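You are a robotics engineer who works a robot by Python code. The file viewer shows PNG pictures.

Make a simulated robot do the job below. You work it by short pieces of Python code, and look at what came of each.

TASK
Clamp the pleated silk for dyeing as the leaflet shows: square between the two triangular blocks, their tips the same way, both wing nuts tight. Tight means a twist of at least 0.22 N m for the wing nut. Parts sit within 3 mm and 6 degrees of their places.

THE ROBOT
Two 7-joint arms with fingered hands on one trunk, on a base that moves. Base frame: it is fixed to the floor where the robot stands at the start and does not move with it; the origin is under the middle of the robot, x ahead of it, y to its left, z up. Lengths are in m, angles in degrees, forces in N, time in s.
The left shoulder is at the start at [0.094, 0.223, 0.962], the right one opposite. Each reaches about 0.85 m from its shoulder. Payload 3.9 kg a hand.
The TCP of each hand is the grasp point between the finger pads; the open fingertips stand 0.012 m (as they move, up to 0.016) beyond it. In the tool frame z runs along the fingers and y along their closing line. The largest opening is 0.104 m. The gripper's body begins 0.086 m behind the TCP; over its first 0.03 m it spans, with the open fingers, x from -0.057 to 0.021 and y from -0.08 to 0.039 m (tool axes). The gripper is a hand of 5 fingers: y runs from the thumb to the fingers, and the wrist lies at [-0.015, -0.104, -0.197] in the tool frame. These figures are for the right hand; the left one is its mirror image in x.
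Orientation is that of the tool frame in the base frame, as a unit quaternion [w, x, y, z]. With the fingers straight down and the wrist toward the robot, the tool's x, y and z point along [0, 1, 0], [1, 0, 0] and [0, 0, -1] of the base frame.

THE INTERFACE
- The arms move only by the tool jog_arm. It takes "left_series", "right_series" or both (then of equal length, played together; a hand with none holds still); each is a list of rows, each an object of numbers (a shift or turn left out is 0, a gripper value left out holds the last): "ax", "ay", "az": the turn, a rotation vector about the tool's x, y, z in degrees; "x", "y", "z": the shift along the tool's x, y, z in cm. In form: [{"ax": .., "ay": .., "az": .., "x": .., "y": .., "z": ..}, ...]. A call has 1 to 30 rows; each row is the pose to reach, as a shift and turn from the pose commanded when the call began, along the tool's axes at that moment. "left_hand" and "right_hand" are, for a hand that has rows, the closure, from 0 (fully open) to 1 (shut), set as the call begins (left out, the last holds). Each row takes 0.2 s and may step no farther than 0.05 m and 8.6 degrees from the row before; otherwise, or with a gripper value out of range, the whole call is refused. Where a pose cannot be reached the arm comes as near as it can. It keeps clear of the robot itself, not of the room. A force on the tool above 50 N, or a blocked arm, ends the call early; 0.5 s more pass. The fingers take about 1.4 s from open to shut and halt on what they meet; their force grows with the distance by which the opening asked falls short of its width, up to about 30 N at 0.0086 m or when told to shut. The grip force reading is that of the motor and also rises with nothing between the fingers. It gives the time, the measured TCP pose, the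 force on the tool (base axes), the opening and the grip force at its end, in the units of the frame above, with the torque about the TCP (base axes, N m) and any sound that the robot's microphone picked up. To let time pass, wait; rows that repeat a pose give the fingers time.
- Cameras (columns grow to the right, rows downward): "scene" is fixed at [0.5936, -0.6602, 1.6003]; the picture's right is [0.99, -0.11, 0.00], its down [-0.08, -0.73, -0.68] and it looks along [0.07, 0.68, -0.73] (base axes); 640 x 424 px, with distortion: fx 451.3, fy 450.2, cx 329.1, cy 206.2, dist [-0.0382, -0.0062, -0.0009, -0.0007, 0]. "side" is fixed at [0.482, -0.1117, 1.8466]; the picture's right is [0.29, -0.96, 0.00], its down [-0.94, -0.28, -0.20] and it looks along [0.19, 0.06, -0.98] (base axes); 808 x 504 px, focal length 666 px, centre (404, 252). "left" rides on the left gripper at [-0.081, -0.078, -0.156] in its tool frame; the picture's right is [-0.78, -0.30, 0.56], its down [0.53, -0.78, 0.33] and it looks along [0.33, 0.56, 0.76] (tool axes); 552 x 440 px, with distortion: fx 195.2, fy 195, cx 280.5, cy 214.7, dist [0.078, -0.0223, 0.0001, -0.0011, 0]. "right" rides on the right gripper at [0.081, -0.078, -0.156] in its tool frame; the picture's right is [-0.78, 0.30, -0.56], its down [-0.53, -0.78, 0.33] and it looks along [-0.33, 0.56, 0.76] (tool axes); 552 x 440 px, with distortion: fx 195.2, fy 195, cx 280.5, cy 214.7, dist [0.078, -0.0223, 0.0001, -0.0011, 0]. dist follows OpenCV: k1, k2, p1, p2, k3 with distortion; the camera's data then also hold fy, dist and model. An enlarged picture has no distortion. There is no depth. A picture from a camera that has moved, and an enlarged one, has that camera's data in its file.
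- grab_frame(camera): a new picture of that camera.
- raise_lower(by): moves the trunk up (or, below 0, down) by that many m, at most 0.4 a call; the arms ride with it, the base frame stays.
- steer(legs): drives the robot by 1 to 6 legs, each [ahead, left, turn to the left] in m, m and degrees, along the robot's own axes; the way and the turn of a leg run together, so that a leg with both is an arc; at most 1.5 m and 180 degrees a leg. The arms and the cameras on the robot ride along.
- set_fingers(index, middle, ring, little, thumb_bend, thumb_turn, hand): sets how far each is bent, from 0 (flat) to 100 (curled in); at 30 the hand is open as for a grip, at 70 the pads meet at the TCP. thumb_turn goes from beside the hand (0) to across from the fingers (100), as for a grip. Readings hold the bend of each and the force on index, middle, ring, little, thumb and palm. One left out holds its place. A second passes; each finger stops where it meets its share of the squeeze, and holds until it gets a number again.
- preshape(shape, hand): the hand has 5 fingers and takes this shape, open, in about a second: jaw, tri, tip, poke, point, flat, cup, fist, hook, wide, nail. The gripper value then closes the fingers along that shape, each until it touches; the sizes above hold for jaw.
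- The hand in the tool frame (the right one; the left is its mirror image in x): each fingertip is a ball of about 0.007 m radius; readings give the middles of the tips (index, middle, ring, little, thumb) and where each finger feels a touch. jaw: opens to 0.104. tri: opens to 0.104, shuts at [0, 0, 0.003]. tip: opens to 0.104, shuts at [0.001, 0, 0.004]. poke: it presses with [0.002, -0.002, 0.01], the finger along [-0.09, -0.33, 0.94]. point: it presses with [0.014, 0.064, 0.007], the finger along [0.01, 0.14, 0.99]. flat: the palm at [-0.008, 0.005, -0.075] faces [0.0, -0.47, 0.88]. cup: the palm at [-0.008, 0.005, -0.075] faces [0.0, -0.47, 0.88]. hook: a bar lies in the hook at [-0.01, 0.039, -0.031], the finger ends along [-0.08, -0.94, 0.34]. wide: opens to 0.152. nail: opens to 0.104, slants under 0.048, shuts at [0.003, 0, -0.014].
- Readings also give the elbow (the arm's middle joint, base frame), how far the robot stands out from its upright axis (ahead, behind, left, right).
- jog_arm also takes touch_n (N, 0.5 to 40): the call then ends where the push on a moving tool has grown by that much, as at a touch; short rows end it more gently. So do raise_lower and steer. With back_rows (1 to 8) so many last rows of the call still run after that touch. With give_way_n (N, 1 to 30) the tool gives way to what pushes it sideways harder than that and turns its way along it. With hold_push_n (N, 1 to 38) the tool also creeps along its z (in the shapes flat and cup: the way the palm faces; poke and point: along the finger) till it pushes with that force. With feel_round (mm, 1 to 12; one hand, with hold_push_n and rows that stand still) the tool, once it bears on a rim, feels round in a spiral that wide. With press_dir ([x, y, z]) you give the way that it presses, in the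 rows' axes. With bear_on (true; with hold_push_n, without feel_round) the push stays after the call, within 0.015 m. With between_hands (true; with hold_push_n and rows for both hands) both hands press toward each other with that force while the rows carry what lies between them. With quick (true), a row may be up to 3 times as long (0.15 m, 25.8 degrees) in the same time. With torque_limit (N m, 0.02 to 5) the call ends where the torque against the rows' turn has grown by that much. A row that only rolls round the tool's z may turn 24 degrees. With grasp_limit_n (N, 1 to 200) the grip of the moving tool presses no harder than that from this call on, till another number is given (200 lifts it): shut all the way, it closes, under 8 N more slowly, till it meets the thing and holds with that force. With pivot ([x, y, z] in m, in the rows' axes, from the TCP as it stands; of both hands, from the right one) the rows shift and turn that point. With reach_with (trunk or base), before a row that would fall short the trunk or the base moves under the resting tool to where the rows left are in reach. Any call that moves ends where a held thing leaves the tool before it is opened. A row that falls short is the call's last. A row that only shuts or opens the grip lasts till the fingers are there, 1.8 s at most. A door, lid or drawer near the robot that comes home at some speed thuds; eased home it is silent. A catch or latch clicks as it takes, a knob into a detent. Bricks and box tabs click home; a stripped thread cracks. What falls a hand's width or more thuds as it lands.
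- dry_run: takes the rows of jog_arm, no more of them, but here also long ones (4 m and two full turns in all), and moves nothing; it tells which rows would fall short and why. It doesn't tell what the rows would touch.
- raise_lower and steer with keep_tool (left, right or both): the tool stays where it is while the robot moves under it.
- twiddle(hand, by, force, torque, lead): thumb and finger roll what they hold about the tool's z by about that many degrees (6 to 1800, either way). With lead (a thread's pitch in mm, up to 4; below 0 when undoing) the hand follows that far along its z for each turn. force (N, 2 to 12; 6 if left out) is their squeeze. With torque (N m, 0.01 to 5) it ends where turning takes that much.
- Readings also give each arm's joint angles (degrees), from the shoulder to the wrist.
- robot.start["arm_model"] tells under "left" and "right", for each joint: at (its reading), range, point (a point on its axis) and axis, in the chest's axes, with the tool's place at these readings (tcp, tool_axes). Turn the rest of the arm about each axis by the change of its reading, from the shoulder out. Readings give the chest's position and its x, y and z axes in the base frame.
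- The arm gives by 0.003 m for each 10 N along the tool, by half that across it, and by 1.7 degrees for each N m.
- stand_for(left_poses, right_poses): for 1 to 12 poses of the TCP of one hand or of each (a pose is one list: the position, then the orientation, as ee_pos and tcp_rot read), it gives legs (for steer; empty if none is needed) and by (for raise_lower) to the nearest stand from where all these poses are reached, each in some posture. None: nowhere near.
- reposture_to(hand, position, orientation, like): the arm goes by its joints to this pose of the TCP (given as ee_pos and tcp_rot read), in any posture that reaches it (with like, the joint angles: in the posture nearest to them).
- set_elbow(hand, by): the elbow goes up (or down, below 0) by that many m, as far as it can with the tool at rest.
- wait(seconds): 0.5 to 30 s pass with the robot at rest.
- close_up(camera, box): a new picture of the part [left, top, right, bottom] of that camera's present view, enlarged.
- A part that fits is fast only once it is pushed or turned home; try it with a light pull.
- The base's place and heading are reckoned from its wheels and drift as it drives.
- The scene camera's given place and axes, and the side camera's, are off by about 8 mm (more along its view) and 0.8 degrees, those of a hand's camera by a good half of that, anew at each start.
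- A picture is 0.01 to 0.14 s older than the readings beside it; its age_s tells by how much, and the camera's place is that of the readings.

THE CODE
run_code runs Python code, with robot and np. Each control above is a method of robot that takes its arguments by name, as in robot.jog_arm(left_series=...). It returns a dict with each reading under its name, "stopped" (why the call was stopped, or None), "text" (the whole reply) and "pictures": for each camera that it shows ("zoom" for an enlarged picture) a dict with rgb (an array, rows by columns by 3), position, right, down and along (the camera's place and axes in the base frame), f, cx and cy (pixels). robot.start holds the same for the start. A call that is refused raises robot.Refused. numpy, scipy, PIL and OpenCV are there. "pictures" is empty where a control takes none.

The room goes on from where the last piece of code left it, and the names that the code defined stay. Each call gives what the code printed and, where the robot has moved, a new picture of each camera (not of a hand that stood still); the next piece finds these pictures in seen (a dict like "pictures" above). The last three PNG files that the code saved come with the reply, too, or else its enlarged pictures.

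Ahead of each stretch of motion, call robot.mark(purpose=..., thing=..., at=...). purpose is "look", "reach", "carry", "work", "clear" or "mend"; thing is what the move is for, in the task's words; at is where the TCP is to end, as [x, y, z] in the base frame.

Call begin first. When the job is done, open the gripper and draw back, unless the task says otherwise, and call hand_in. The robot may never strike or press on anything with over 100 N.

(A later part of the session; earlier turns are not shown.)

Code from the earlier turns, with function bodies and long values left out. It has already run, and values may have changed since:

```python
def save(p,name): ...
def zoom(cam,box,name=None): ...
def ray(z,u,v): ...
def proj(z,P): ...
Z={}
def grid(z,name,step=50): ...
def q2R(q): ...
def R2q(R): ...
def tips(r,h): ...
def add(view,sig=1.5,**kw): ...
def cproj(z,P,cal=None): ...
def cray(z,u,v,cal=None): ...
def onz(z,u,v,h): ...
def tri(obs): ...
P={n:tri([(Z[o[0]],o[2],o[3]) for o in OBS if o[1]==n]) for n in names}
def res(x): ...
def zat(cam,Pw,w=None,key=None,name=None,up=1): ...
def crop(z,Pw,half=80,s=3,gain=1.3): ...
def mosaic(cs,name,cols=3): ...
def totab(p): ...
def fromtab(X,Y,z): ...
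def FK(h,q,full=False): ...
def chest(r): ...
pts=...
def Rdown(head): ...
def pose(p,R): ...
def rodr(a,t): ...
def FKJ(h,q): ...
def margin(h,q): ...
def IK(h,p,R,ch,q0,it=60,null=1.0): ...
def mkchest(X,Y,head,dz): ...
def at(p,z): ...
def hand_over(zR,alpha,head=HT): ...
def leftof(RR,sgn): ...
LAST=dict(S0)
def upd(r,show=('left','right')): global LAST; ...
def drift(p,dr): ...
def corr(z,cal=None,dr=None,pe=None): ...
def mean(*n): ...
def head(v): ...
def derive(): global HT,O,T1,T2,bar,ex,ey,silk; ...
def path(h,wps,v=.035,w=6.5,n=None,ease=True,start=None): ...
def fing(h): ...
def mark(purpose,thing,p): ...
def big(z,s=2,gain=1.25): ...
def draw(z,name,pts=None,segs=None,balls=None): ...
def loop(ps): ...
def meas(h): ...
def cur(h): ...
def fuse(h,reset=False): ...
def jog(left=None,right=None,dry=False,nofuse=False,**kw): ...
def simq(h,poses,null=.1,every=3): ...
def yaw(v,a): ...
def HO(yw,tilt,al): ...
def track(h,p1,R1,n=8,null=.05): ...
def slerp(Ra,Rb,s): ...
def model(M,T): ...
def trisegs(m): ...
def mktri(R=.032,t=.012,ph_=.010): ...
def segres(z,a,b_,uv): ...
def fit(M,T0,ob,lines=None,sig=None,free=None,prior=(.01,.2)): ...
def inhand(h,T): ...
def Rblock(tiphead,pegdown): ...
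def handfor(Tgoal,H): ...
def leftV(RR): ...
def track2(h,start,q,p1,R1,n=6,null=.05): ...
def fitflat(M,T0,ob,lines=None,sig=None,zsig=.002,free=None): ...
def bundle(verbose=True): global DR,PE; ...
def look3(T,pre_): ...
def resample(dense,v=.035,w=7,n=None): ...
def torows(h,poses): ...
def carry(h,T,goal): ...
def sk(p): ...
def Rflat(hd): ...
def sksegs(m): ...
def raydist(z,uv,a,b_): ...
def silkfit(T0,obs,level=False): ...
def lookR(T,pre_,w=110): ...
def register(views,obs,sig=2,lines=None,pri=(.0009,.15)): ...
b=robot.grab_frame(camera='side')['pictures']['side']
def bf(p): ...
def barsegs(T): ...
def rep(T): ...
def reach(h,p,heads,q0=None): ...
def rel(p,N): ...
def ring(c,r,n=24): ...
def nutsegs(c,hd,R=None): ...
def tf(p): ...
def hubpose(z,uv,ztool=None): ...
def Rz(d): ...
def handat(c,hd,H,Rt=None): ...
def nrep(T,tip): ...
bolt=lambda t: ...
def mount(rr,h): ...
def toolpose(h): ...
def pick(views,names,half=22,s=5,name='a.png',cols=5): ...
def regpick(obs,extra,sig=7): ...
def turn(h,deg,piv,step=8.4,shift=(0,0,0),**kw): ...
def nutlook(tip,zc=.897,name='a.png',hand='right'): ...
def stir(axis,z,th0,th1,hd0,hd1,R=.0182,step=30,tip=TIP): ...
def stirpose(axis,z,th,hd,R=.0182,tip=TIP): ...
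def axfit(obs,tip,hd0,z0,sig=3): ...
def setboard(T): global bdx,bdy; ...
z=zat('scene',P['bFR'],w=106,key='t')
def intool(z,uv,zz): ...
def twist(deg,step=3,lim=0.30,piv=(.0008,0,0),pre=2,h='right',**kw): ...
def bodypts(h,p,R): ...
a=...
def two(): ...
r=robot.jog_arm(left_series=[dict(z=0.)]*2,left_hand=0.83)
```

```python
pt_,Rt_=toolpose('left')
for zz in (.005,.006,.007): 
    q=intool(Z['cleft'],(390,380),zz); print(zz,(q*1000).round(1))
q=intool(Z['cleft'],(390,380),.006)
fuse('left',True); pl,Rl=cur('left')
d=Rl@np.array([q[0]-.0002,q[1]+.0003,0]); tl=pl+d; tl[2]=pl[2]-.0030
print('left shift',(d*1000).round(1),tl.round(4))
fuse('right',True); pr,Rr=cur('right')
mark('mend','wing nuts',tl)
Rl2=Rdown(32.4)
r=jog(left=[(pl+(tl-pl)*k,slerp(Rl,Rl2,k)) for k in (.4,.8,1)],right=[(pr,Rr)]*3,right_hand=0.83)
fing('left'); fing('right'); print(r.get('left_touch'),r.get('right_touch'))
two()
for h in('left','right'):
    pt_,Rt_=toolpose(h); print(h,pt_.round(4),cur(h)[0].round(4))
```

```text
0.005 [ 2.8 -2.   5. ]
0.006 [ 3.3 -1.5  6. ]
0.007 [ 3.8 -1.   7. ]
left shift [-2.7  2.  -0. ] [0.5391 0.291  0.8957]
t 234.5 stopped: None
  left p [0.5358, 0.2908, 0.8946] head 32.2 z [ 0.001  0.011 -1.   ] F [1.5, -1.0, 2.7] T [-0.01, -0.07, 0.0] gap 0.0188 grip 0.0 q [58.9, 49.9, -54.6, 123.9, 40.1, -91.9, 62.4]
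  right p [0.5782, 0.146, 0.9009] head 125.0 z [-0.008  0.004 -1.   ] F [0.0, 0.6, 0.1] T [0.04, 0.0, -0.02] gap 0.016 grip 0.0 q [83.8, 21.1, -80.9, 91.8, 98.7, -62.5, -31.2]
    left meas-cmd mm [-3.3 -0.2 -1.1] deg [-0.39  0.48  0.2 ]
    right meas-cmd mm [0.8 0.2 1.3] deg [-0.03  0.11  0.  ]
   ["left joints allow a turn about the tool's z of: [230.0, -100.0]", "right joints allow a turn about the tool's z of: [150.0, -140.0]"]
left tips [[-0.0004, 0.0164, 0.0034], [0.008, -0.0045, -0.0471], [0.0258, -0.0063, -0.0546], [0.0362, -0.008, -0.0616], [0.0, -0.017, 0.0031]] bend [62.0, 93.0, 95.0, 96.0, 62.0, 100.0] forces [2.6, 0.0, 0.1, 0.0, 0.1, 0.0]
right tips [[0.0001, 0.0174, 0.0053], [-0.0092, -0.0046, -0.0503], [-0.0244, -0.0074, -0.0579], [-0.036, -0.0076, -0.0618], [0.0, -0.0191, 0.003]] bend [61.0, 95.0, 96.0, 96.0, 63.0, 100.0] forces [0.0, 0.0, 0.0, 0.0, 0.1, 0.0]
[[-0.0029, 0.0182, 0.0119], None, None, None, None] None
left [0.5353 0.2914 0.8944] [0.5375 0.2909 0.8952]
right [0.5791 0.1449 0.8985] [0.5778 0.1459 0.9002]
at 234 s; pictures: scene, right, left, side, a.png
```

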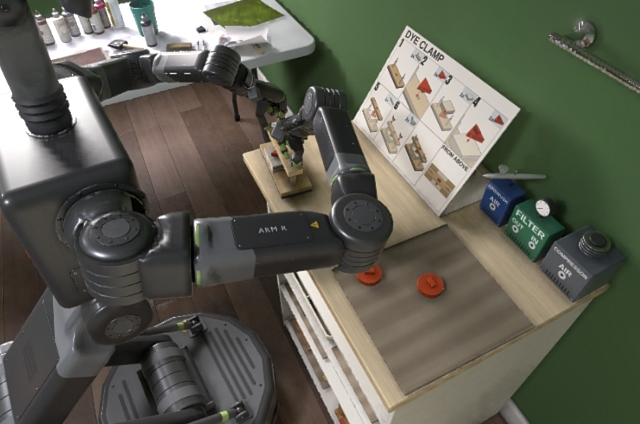

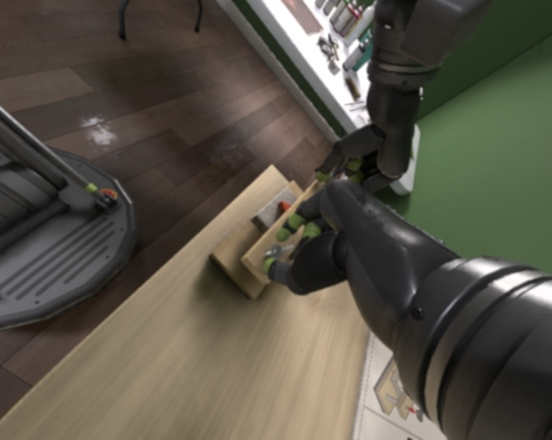

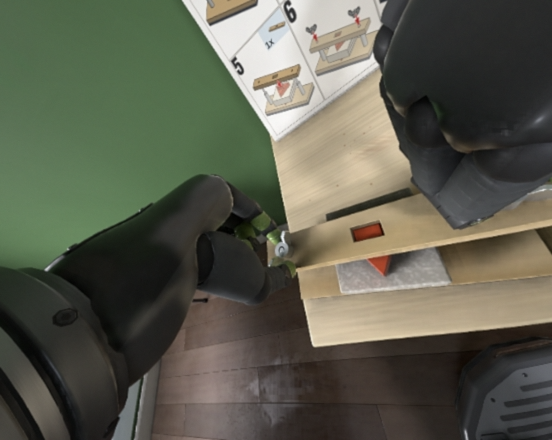

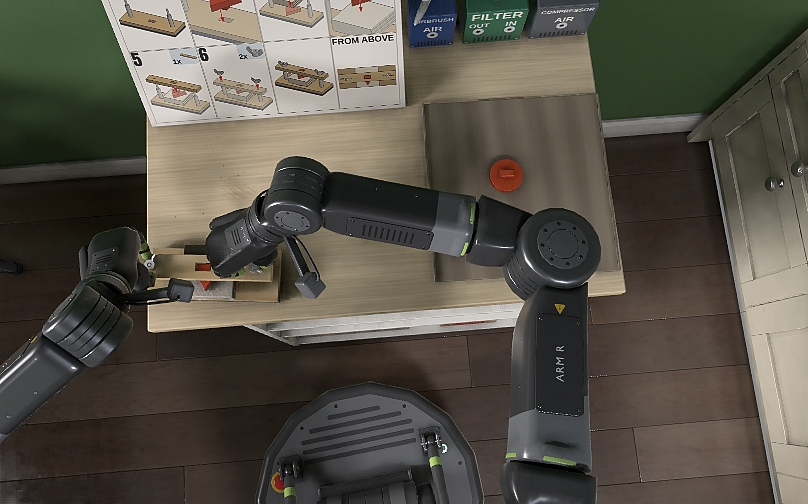

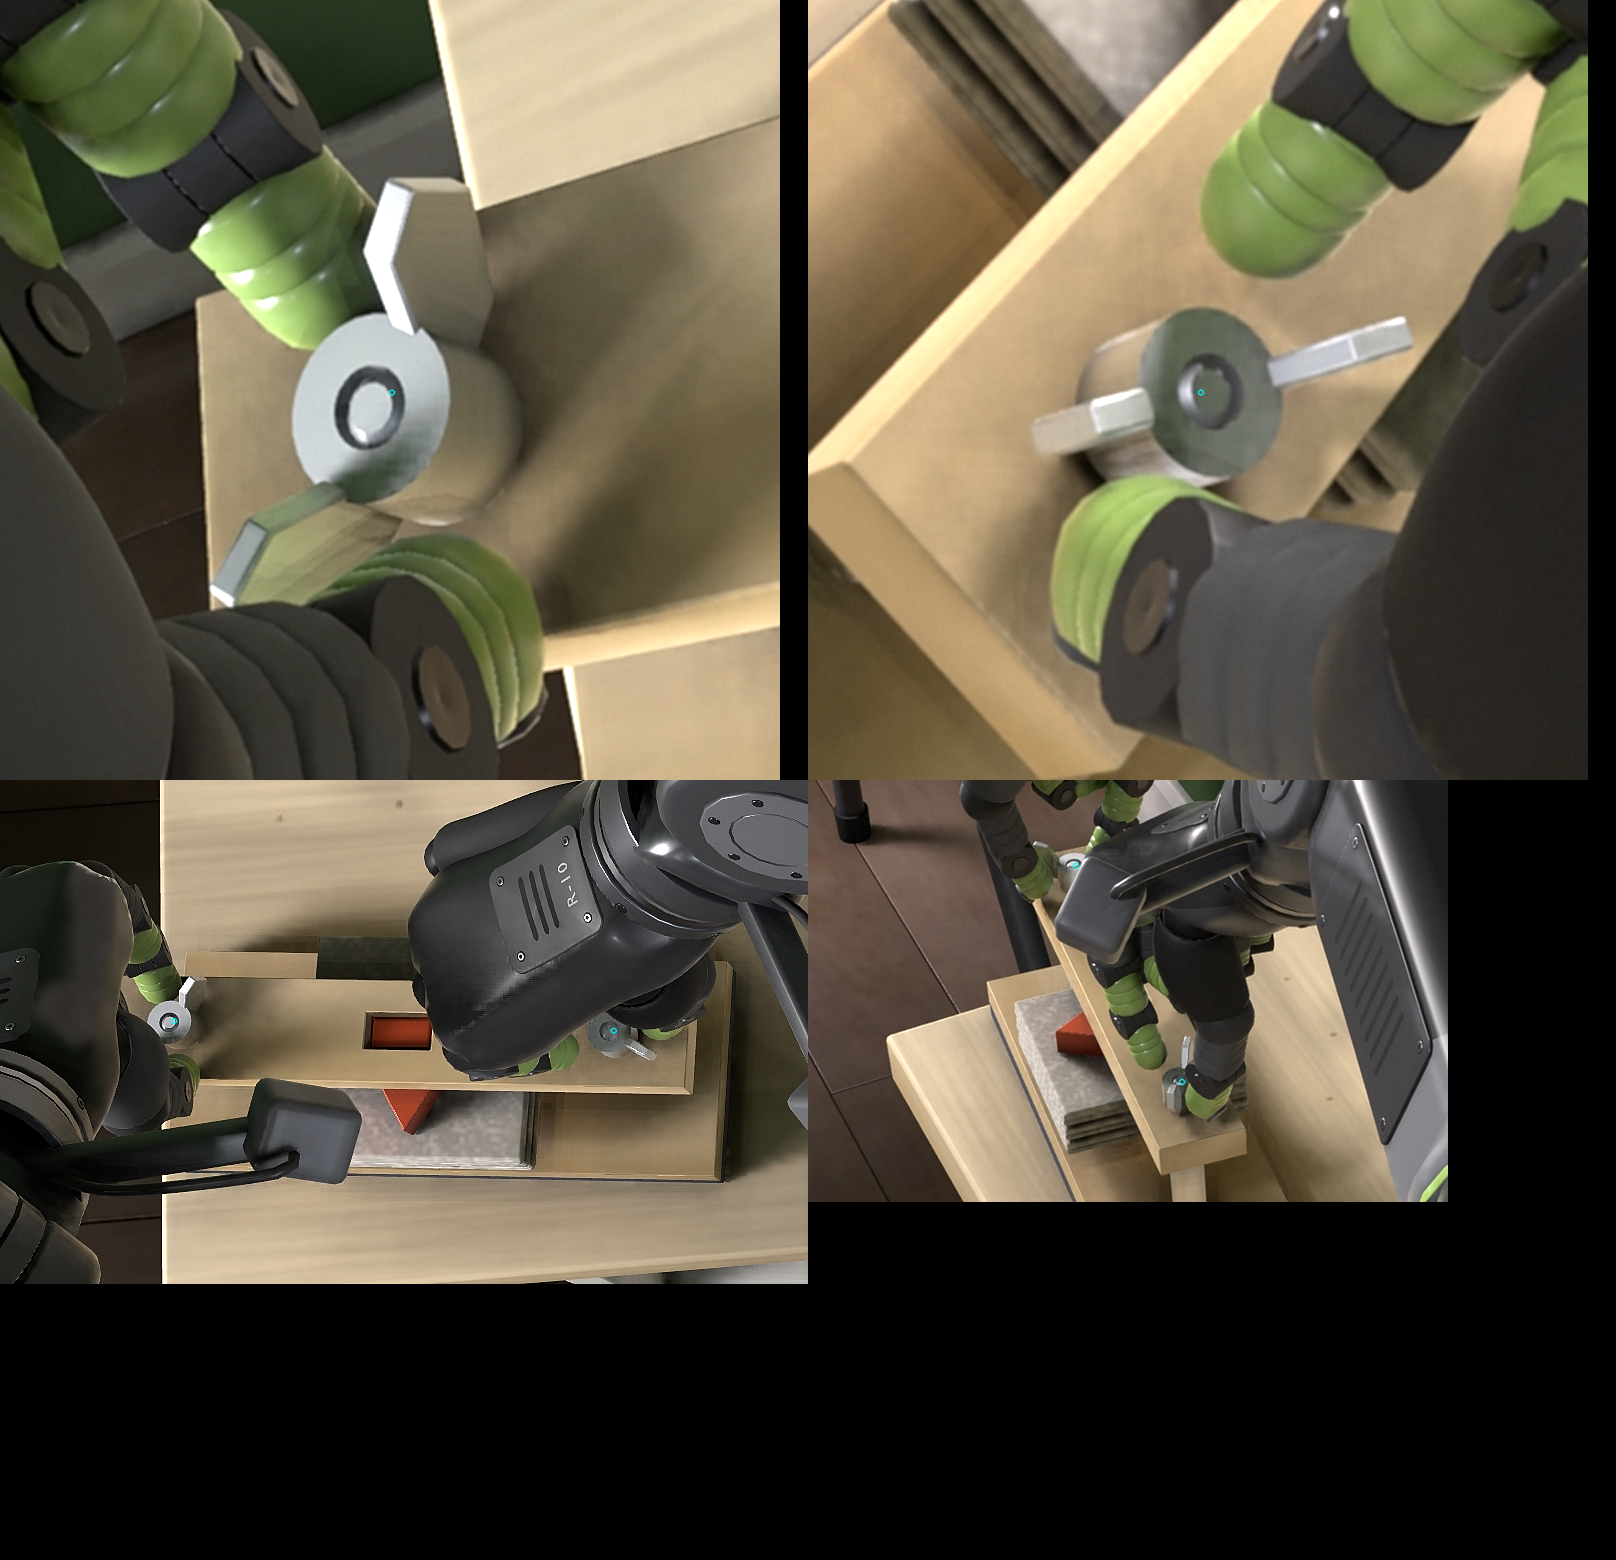

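```python
for h,uv,zs in (('left',(370,407),(.001,.002,.003)),('right',(403,393),(.005,.006,.007))):
    pt_,Rt_=toolpose(h)
    print(h,'tool',pt_.round(4),Rt_[:,2].round(3),'cur',cur(h)[0].round(4))
    for zz in zs:
        q=intool(Z['c'+h],uv,zz); print('  z',zz,(q*1000).round(1), 'shift base',((Rt_@[q[0],q[1],0])*1000).round(1))
# joint-model check of the poses
print(LAST['left_joint angles'],LAST['right_joint angles'])
```

```text
left tool [0.5353 0.2914 0.8944] [ 0.003  0.011 -1.   ] cur [0.5375 0.2909 0.8952]
  z 0.001 [-2.5  1.2  1. ] shift base [ 2.4 -1.5 -0. ]
  z 0.002 [-2.   1.7  2. ] shift base [ 2.5 -0.8 -0. ]
  z 0.003 [-1.5  2.2  3. ] shift base [ 2.7 -0.1  0. ]
right tool [0.5791 0.1449 0.8985] [-0.008  0.005 -1.   ] cur [0.5778 0.1459 0.9002]
  z 0.005 [-0.6 -0.4  5. ] shift base [ 0.7 -0.  -0. ]
  z 0.006 [-1.1  0.   6. ] shift base [ 0.8  0.6 -0. ]
  z 0.007 [-1.5  0.5  7. ] shift base [ 1.   1.3 -0. ]
[58.9, 49.9, -54.6, 123.9, 40.1, -91.9, 62.4] [83.8, 21.1, -80.9, 91.8, 98.7, -62.5, -31.2]
at 234 s; pictures: none, as the robot has not moved
```

```python
pl,Rl=cur('left'); pr,Rr=cur('right')
tl=pl+np.array([.0023,-.0008,.0020]); tr=pr+np.array([.0005,.0003,-.0028])
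mark('mend','wing nuts',tl)
r=jog(left=[(pl+(tl-pl)*k,Rl) for k in (.4,.8,1)],right=[(pr+(tr-pr)*k,Rr) for k in (.4,.8,1)])
fing('left'); fing('right'); print(r.get('left_touch'),r.get('right_touch'))
two()
for h in('left','right'):
    pt_,Rt_=toolpose(h); print(h,pt_.round(4),Rt_[:,2].round(3),cur(h)[0].round(4))
```

```text
t 235.6 stopped: None
  left p [0.5387, 0.2913, 0.895] head 32.3 z [-0.004  0.009 -1.   ] F [0.6, 0.1, 0.7] T [-0.03, -0.05, -0.01] gap 0.0203 grip 0.1 q [59.4, 49.2, -54.7, 123.2, 40.3, -92.3, 62.2]
  right p [0.579, 0.1452, 0.8946] head 125.0 z [-0.008  0.004 -1.   ] F [0.1, -0.9, 1.9] T [-0.05, -0.06, -0.03] gap 0.0178 grip 0.0 q [83.2, 21.1, -81.1, 91.3, 98.4, -62.3, -31.8]
    left meas-cmd mm [-1.1  1.2 -2.1] deg [0.12 0.33 0.04]
    right meas-cmd mm [ 0.7 -1.  -2.9] deg [-0.02  0.05  0.  ]
   ["left joints allow a turn about the tool's z of: [230.0, -100.0]", "right joints allow a turn about the tool's z of: [150.0, -140.0]"]
left tips [[0.0, 0.0145, 0.0027], [0.008, -0.0045, -0.0471], [0.0258, -0.0063, -0.0546], [0.0362, -0.008, -0.0616], [0.0, -0.017, 0.0031]] bend [63.0, 93.0, 95.0, 96.0, 62.0, 100.0] forces [0.1, 0.1, 0.0, 0.1, 0.1, 0.0]
right tips [[0.0003, 0.0157, 0.0044], [-0.0086, -0.0041, -0.047], [-0.0252, -0.0067, -0.0554], [-0.036, -0.0076, -0.0618], [0.0001, -0.0167, 0.0031]] bend [62.0, 93.0, 95.0, 96.0, 64.0, 100.0] forces [0.1, 0.0, 0.0, 0.1, 1.8, 0.0]
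None [None, None, None, None, [0.0039, -0.0202, 0.012]]
left [0.5383 0.2901 0.8955] [-0.001  0.012 -1.   ] [0.5394 0.2905 0.8964]
right [0.5796 0.1457 0.8937] [-0.006  0.003 -1.   ] [0.5785 0.1459 0.8965]
at 236 s; pictures: scene, right, side, a.png
```

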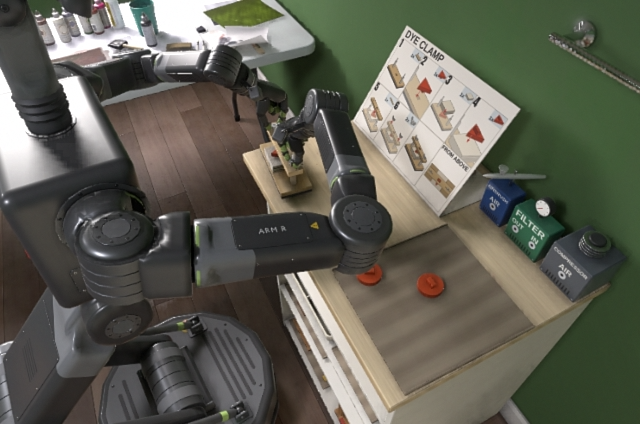

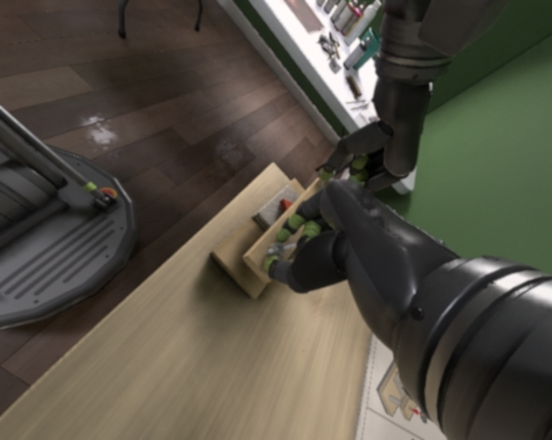

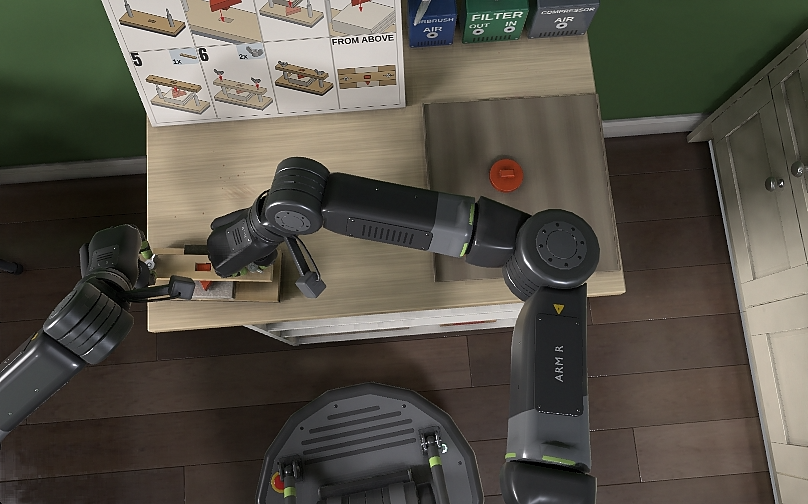

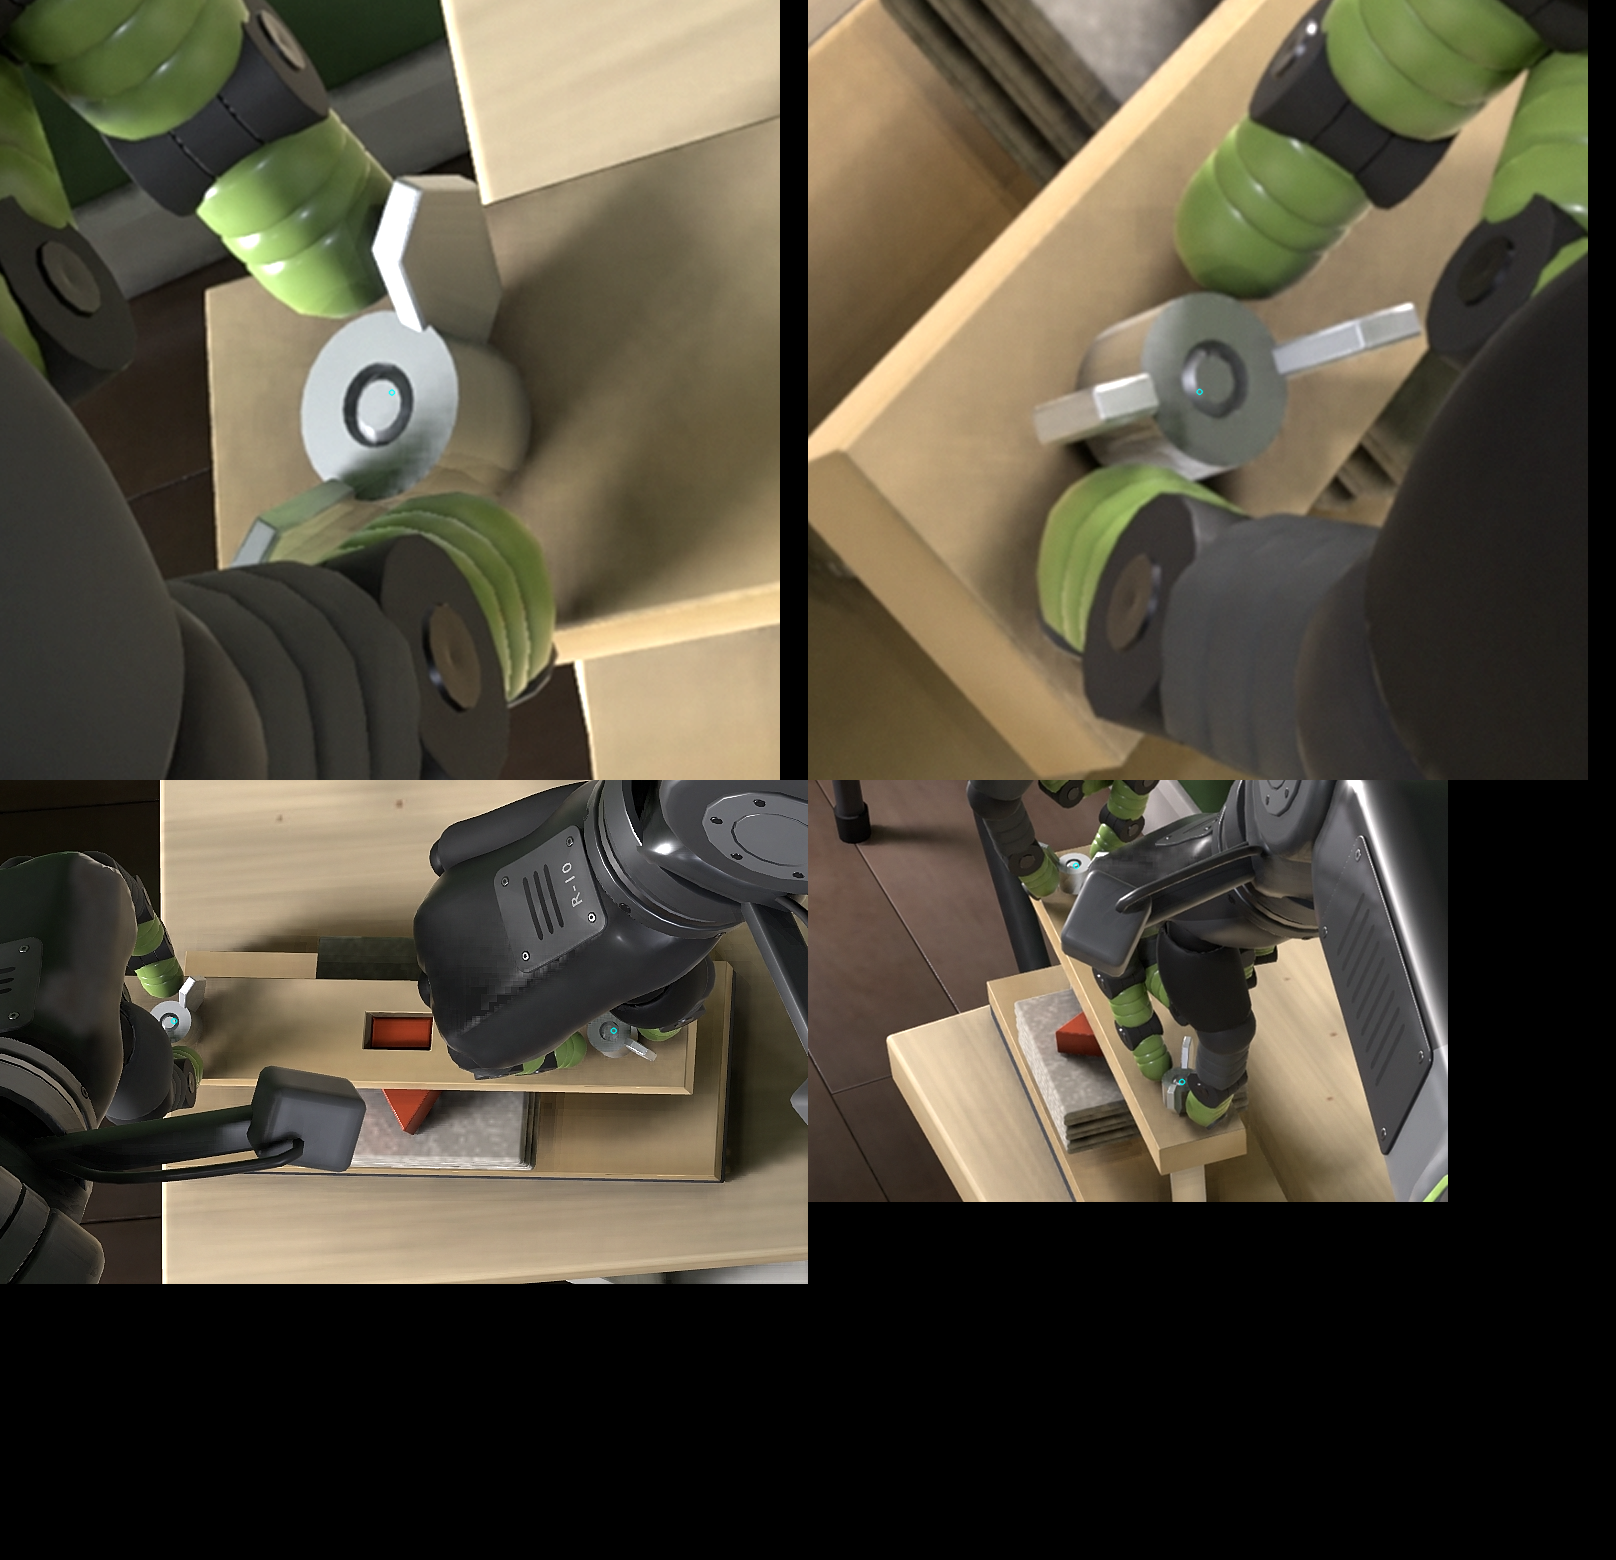

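```python
pt_,Rt_=toolpose('left'); q=intool(Z['cleft'],(378,404),.0025); print((q*1000).round(1))
piv=(float(np.clip(q[0],-.0015,.0015)),float(np.clip(q[1],-.0015,.0015)),0)
mark('work','left wing nut',meas('left')[0])
r=twist(69,step=3,lim=0.32,piv=piv,pre=0,h='left',left_hand=0.865)
print('right F',LAST['right_force'],LAST['right_ft_torque'])
two()
```

```text
[-0.4 -0.7  2.5]
t 240.3 stopped: stopped in row 16 (left hand): the torque grew by the amount asked; the commanded pose is now the measured one
  left p [0.5386, 0.2929, 0.8975] head -10.7 z [ 0.002  0.01  -1.   ] F [-0.9, 0.8, 1.1] T [-0.03, 0.01, 0.22] gap 0.0116 grip 0.2 q [58.8, 57.3, -51.5, 114.9, 68.6, -67.8, 10.9]
   ["left joints allow a turn about the tool's z of: [180.0, -150.0]", 'stopped in row 16 (left hand): the torque grew by the amount asked; the commanded pose is now the measured one']
left tips [[0.0009, 0.0134, 0.0047], [0.0095, -0.0044, -0.0483], [0.0256, -0.0066, -0.0562], [0.0354, -0.0074, -0.063], [-0.0069, -0.0146, 0.0032]] bend [64.0, 94.0, 96.0, 97.0, 65.0, 98.0] forces [8.6, 0.0, 0.0, 0.0, 7.3, 0.0]
[[-0.005, 0.0145, 0.0016], None, None, None, [-0.002, -0.015, 0.0]]
right F [-1.4, -0.3, 2.0] [-0.03, -0.02, 0.03]
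at 240 s; pictures: scene, left, side, a.png
```

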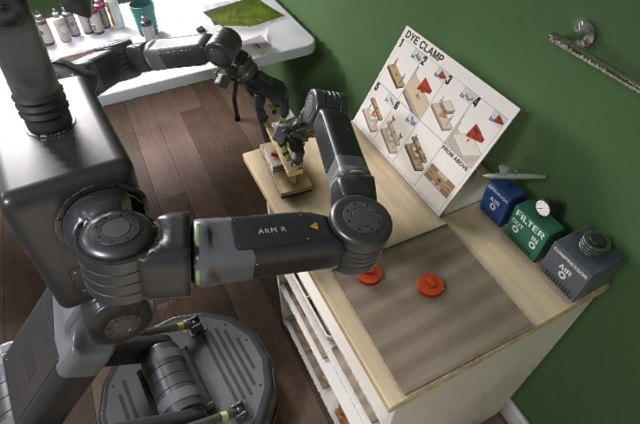

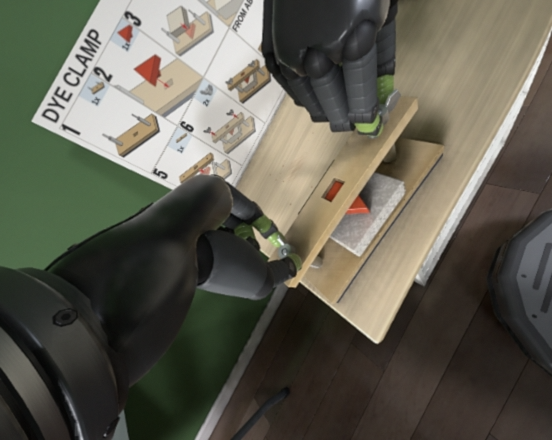

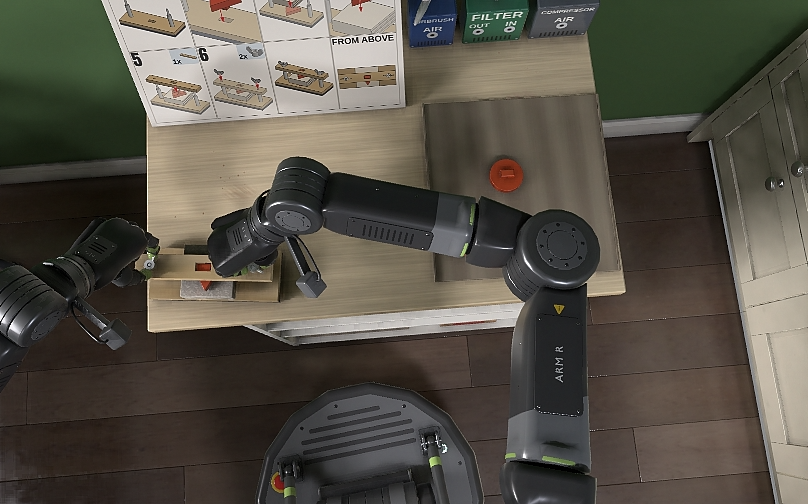

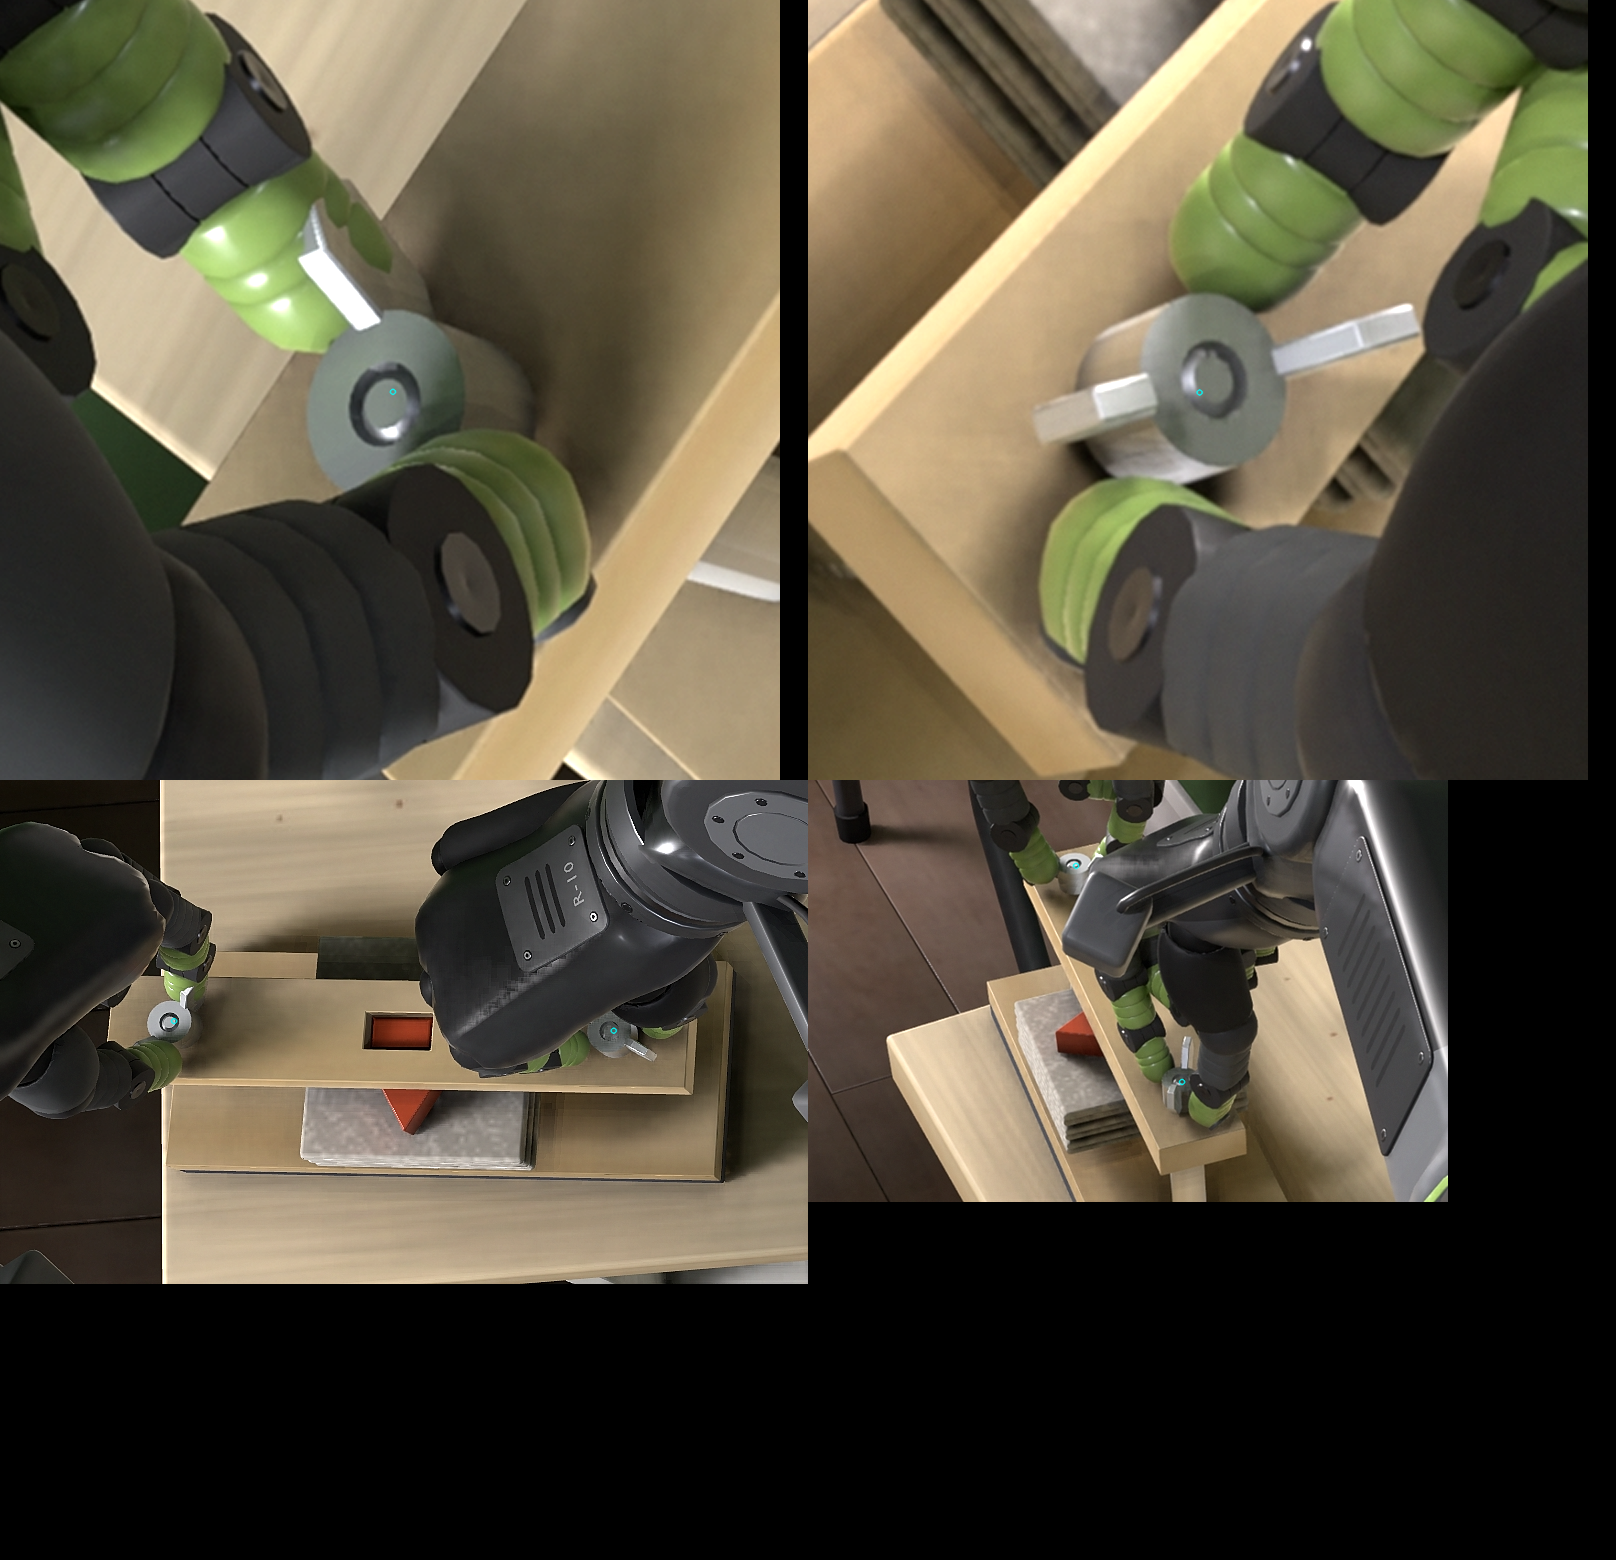

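```python
pt_,Rt_=toolpose('left')
print(pt_, np.degrees(np.arctan2(Rt_[1,1],Rt_[0,1])))
c=intool(Z['cleft'],(385,405),.004)
print('hub',c*1000)
for nm,uv,dz in (('base',(369,326),0),('top in',(307,256),.0072),('top out',(318,207),.0078)):
    q=intool(Z['cleft'],uv,.004-dz)-c; w=Rt_@q
    print(nm,'r %.1f'%(np.hypot(*w[:2])*1000),'heading %.1f'%np.degrees(np.arctan2(w[1],w[0])))
z=zat('side',P['tipL'],w=134,key='nd'); a=crop(z,at(P['tipL'],.895),half=110,s=3.5,gain=1.4); Z['ndc']=a
z=zat('scene',P['tipL'],w=106,key='ns'); b=crop(z,at(P['tipL'],.895),half=110,s=3.5,gain=1.4); Z['nsc']=b
import math
pts=[P['tipL']]+[np.array([0.5388,0.2895,.9003])+0.017*np.array([math.cos(math.radians(t)),math.sin(math.radians(t)),0]) for t in (-15,-25,-35)]
mosaic([draw(a,None,pts=pts),draw(b,None,pts=pts)],'a.png',2)
```

```text
[0.5399 0.2928 0.8967] -10.890687199213875
hub [-3.3126 -0.6742  4.    ]
base r 6.7 heading -20.0
top in r 11.1 heading -19.7
top out r 14.5 heading -28.5
Traceback (most recent call last):
  File "code169", line 8, in <module>
    z=zat('side',P['tipL'],w=134,key='nd'); a=crop(z,at(P['tipL'],.895),half=110,s=3.5,gain=1.4); Z['ndc']=a
                                              ~~~~^^^^^^^^^^^^^^^^^^^^^^^^^^^^^^^^^^^^^^^^^^^^^^
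  File "code10", line 19, in crop
    im=cv2.warpAffine(np.asarray(z['rgb']).astype(np.uint8),M,(2*half*s,2*half*s),flags=cv2.INTER_CUBIC)
cv2.error: OpenCV(4.12.0) :-1: error: (-5:Bad argument) in function 'warpAffine'
> Overload resolution failed:
>  - Can't parse 'dsize'. Sequence item with index 0 has a wrong type
>  - Can't parse 'dsize'. Sequence item with index 0 has a wrong type
at 240 s; pictures: 836_zoom.png
```

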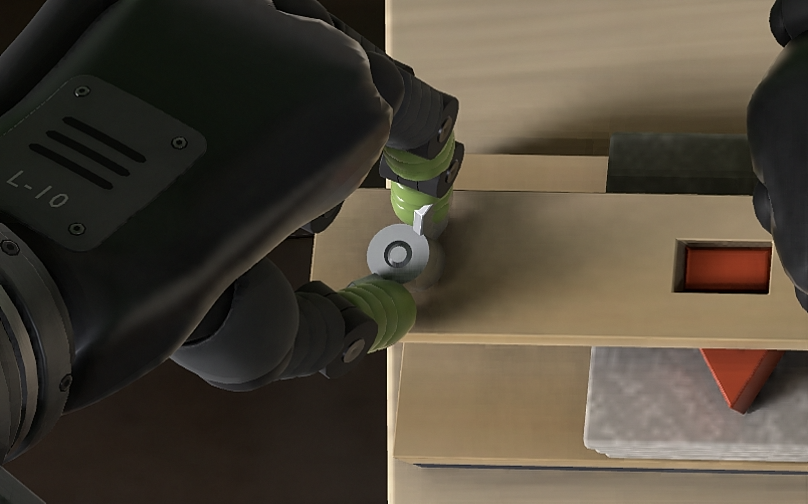

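```python
mark('work','left wing nut',meas('left')[0])
r=twist(24,step=2,lim=0.17,piv=(-.003,-.0007,0),pre=0,h='left')
print('right F',LAST['right_force'],LAST['right_ft_torque'])
two()
```

```text
t 245.2 stopped: stopped in row 10 (left hand): the torque grew by the amount asked; the commanded pose is now the measured one
  left p [0.5405, 0.2929, 0.8964] head -28.8 z [-0.     0.016 -1.   ] F [-0.5, -1.1, 0.4] T [0.0, -0.04, 0.24] gap 0.0111 grip 0.7 q [60.0, 55.7, -50.9, 108.0, 82.4, -68.7, -14.0]
   ["left joints allow a turn about the tool's z of: [160.0, -170.0]", 'stopped in row 10 (left hand): the torque grew by the amount asked; the commanded pose is now the measured one']
left tips [[0.0004, 0.015, 0.0053], [0.0095, -0.0044, -0.0483], [0.025, -0.0072, -0.0564], [0.0354, -0.0074, -0.063], [-0.0092, -0.0143, 0.0028]] bend [62.0, 94.0, 96.0, 97.0, 66.0, 97.0] forces [7.1, 0.1, 0.0, 0.0, 8.5, 0.0]
[[-0.002, 0.0156, 0.0007], None, None, None, [-0.0032, -0.0161, -0.0027]]
right F [-0.1, -0.7, 0.0] [0.04, 0.0, 0.02]
at 245 s; pictures: scene, left, side, a.png
```

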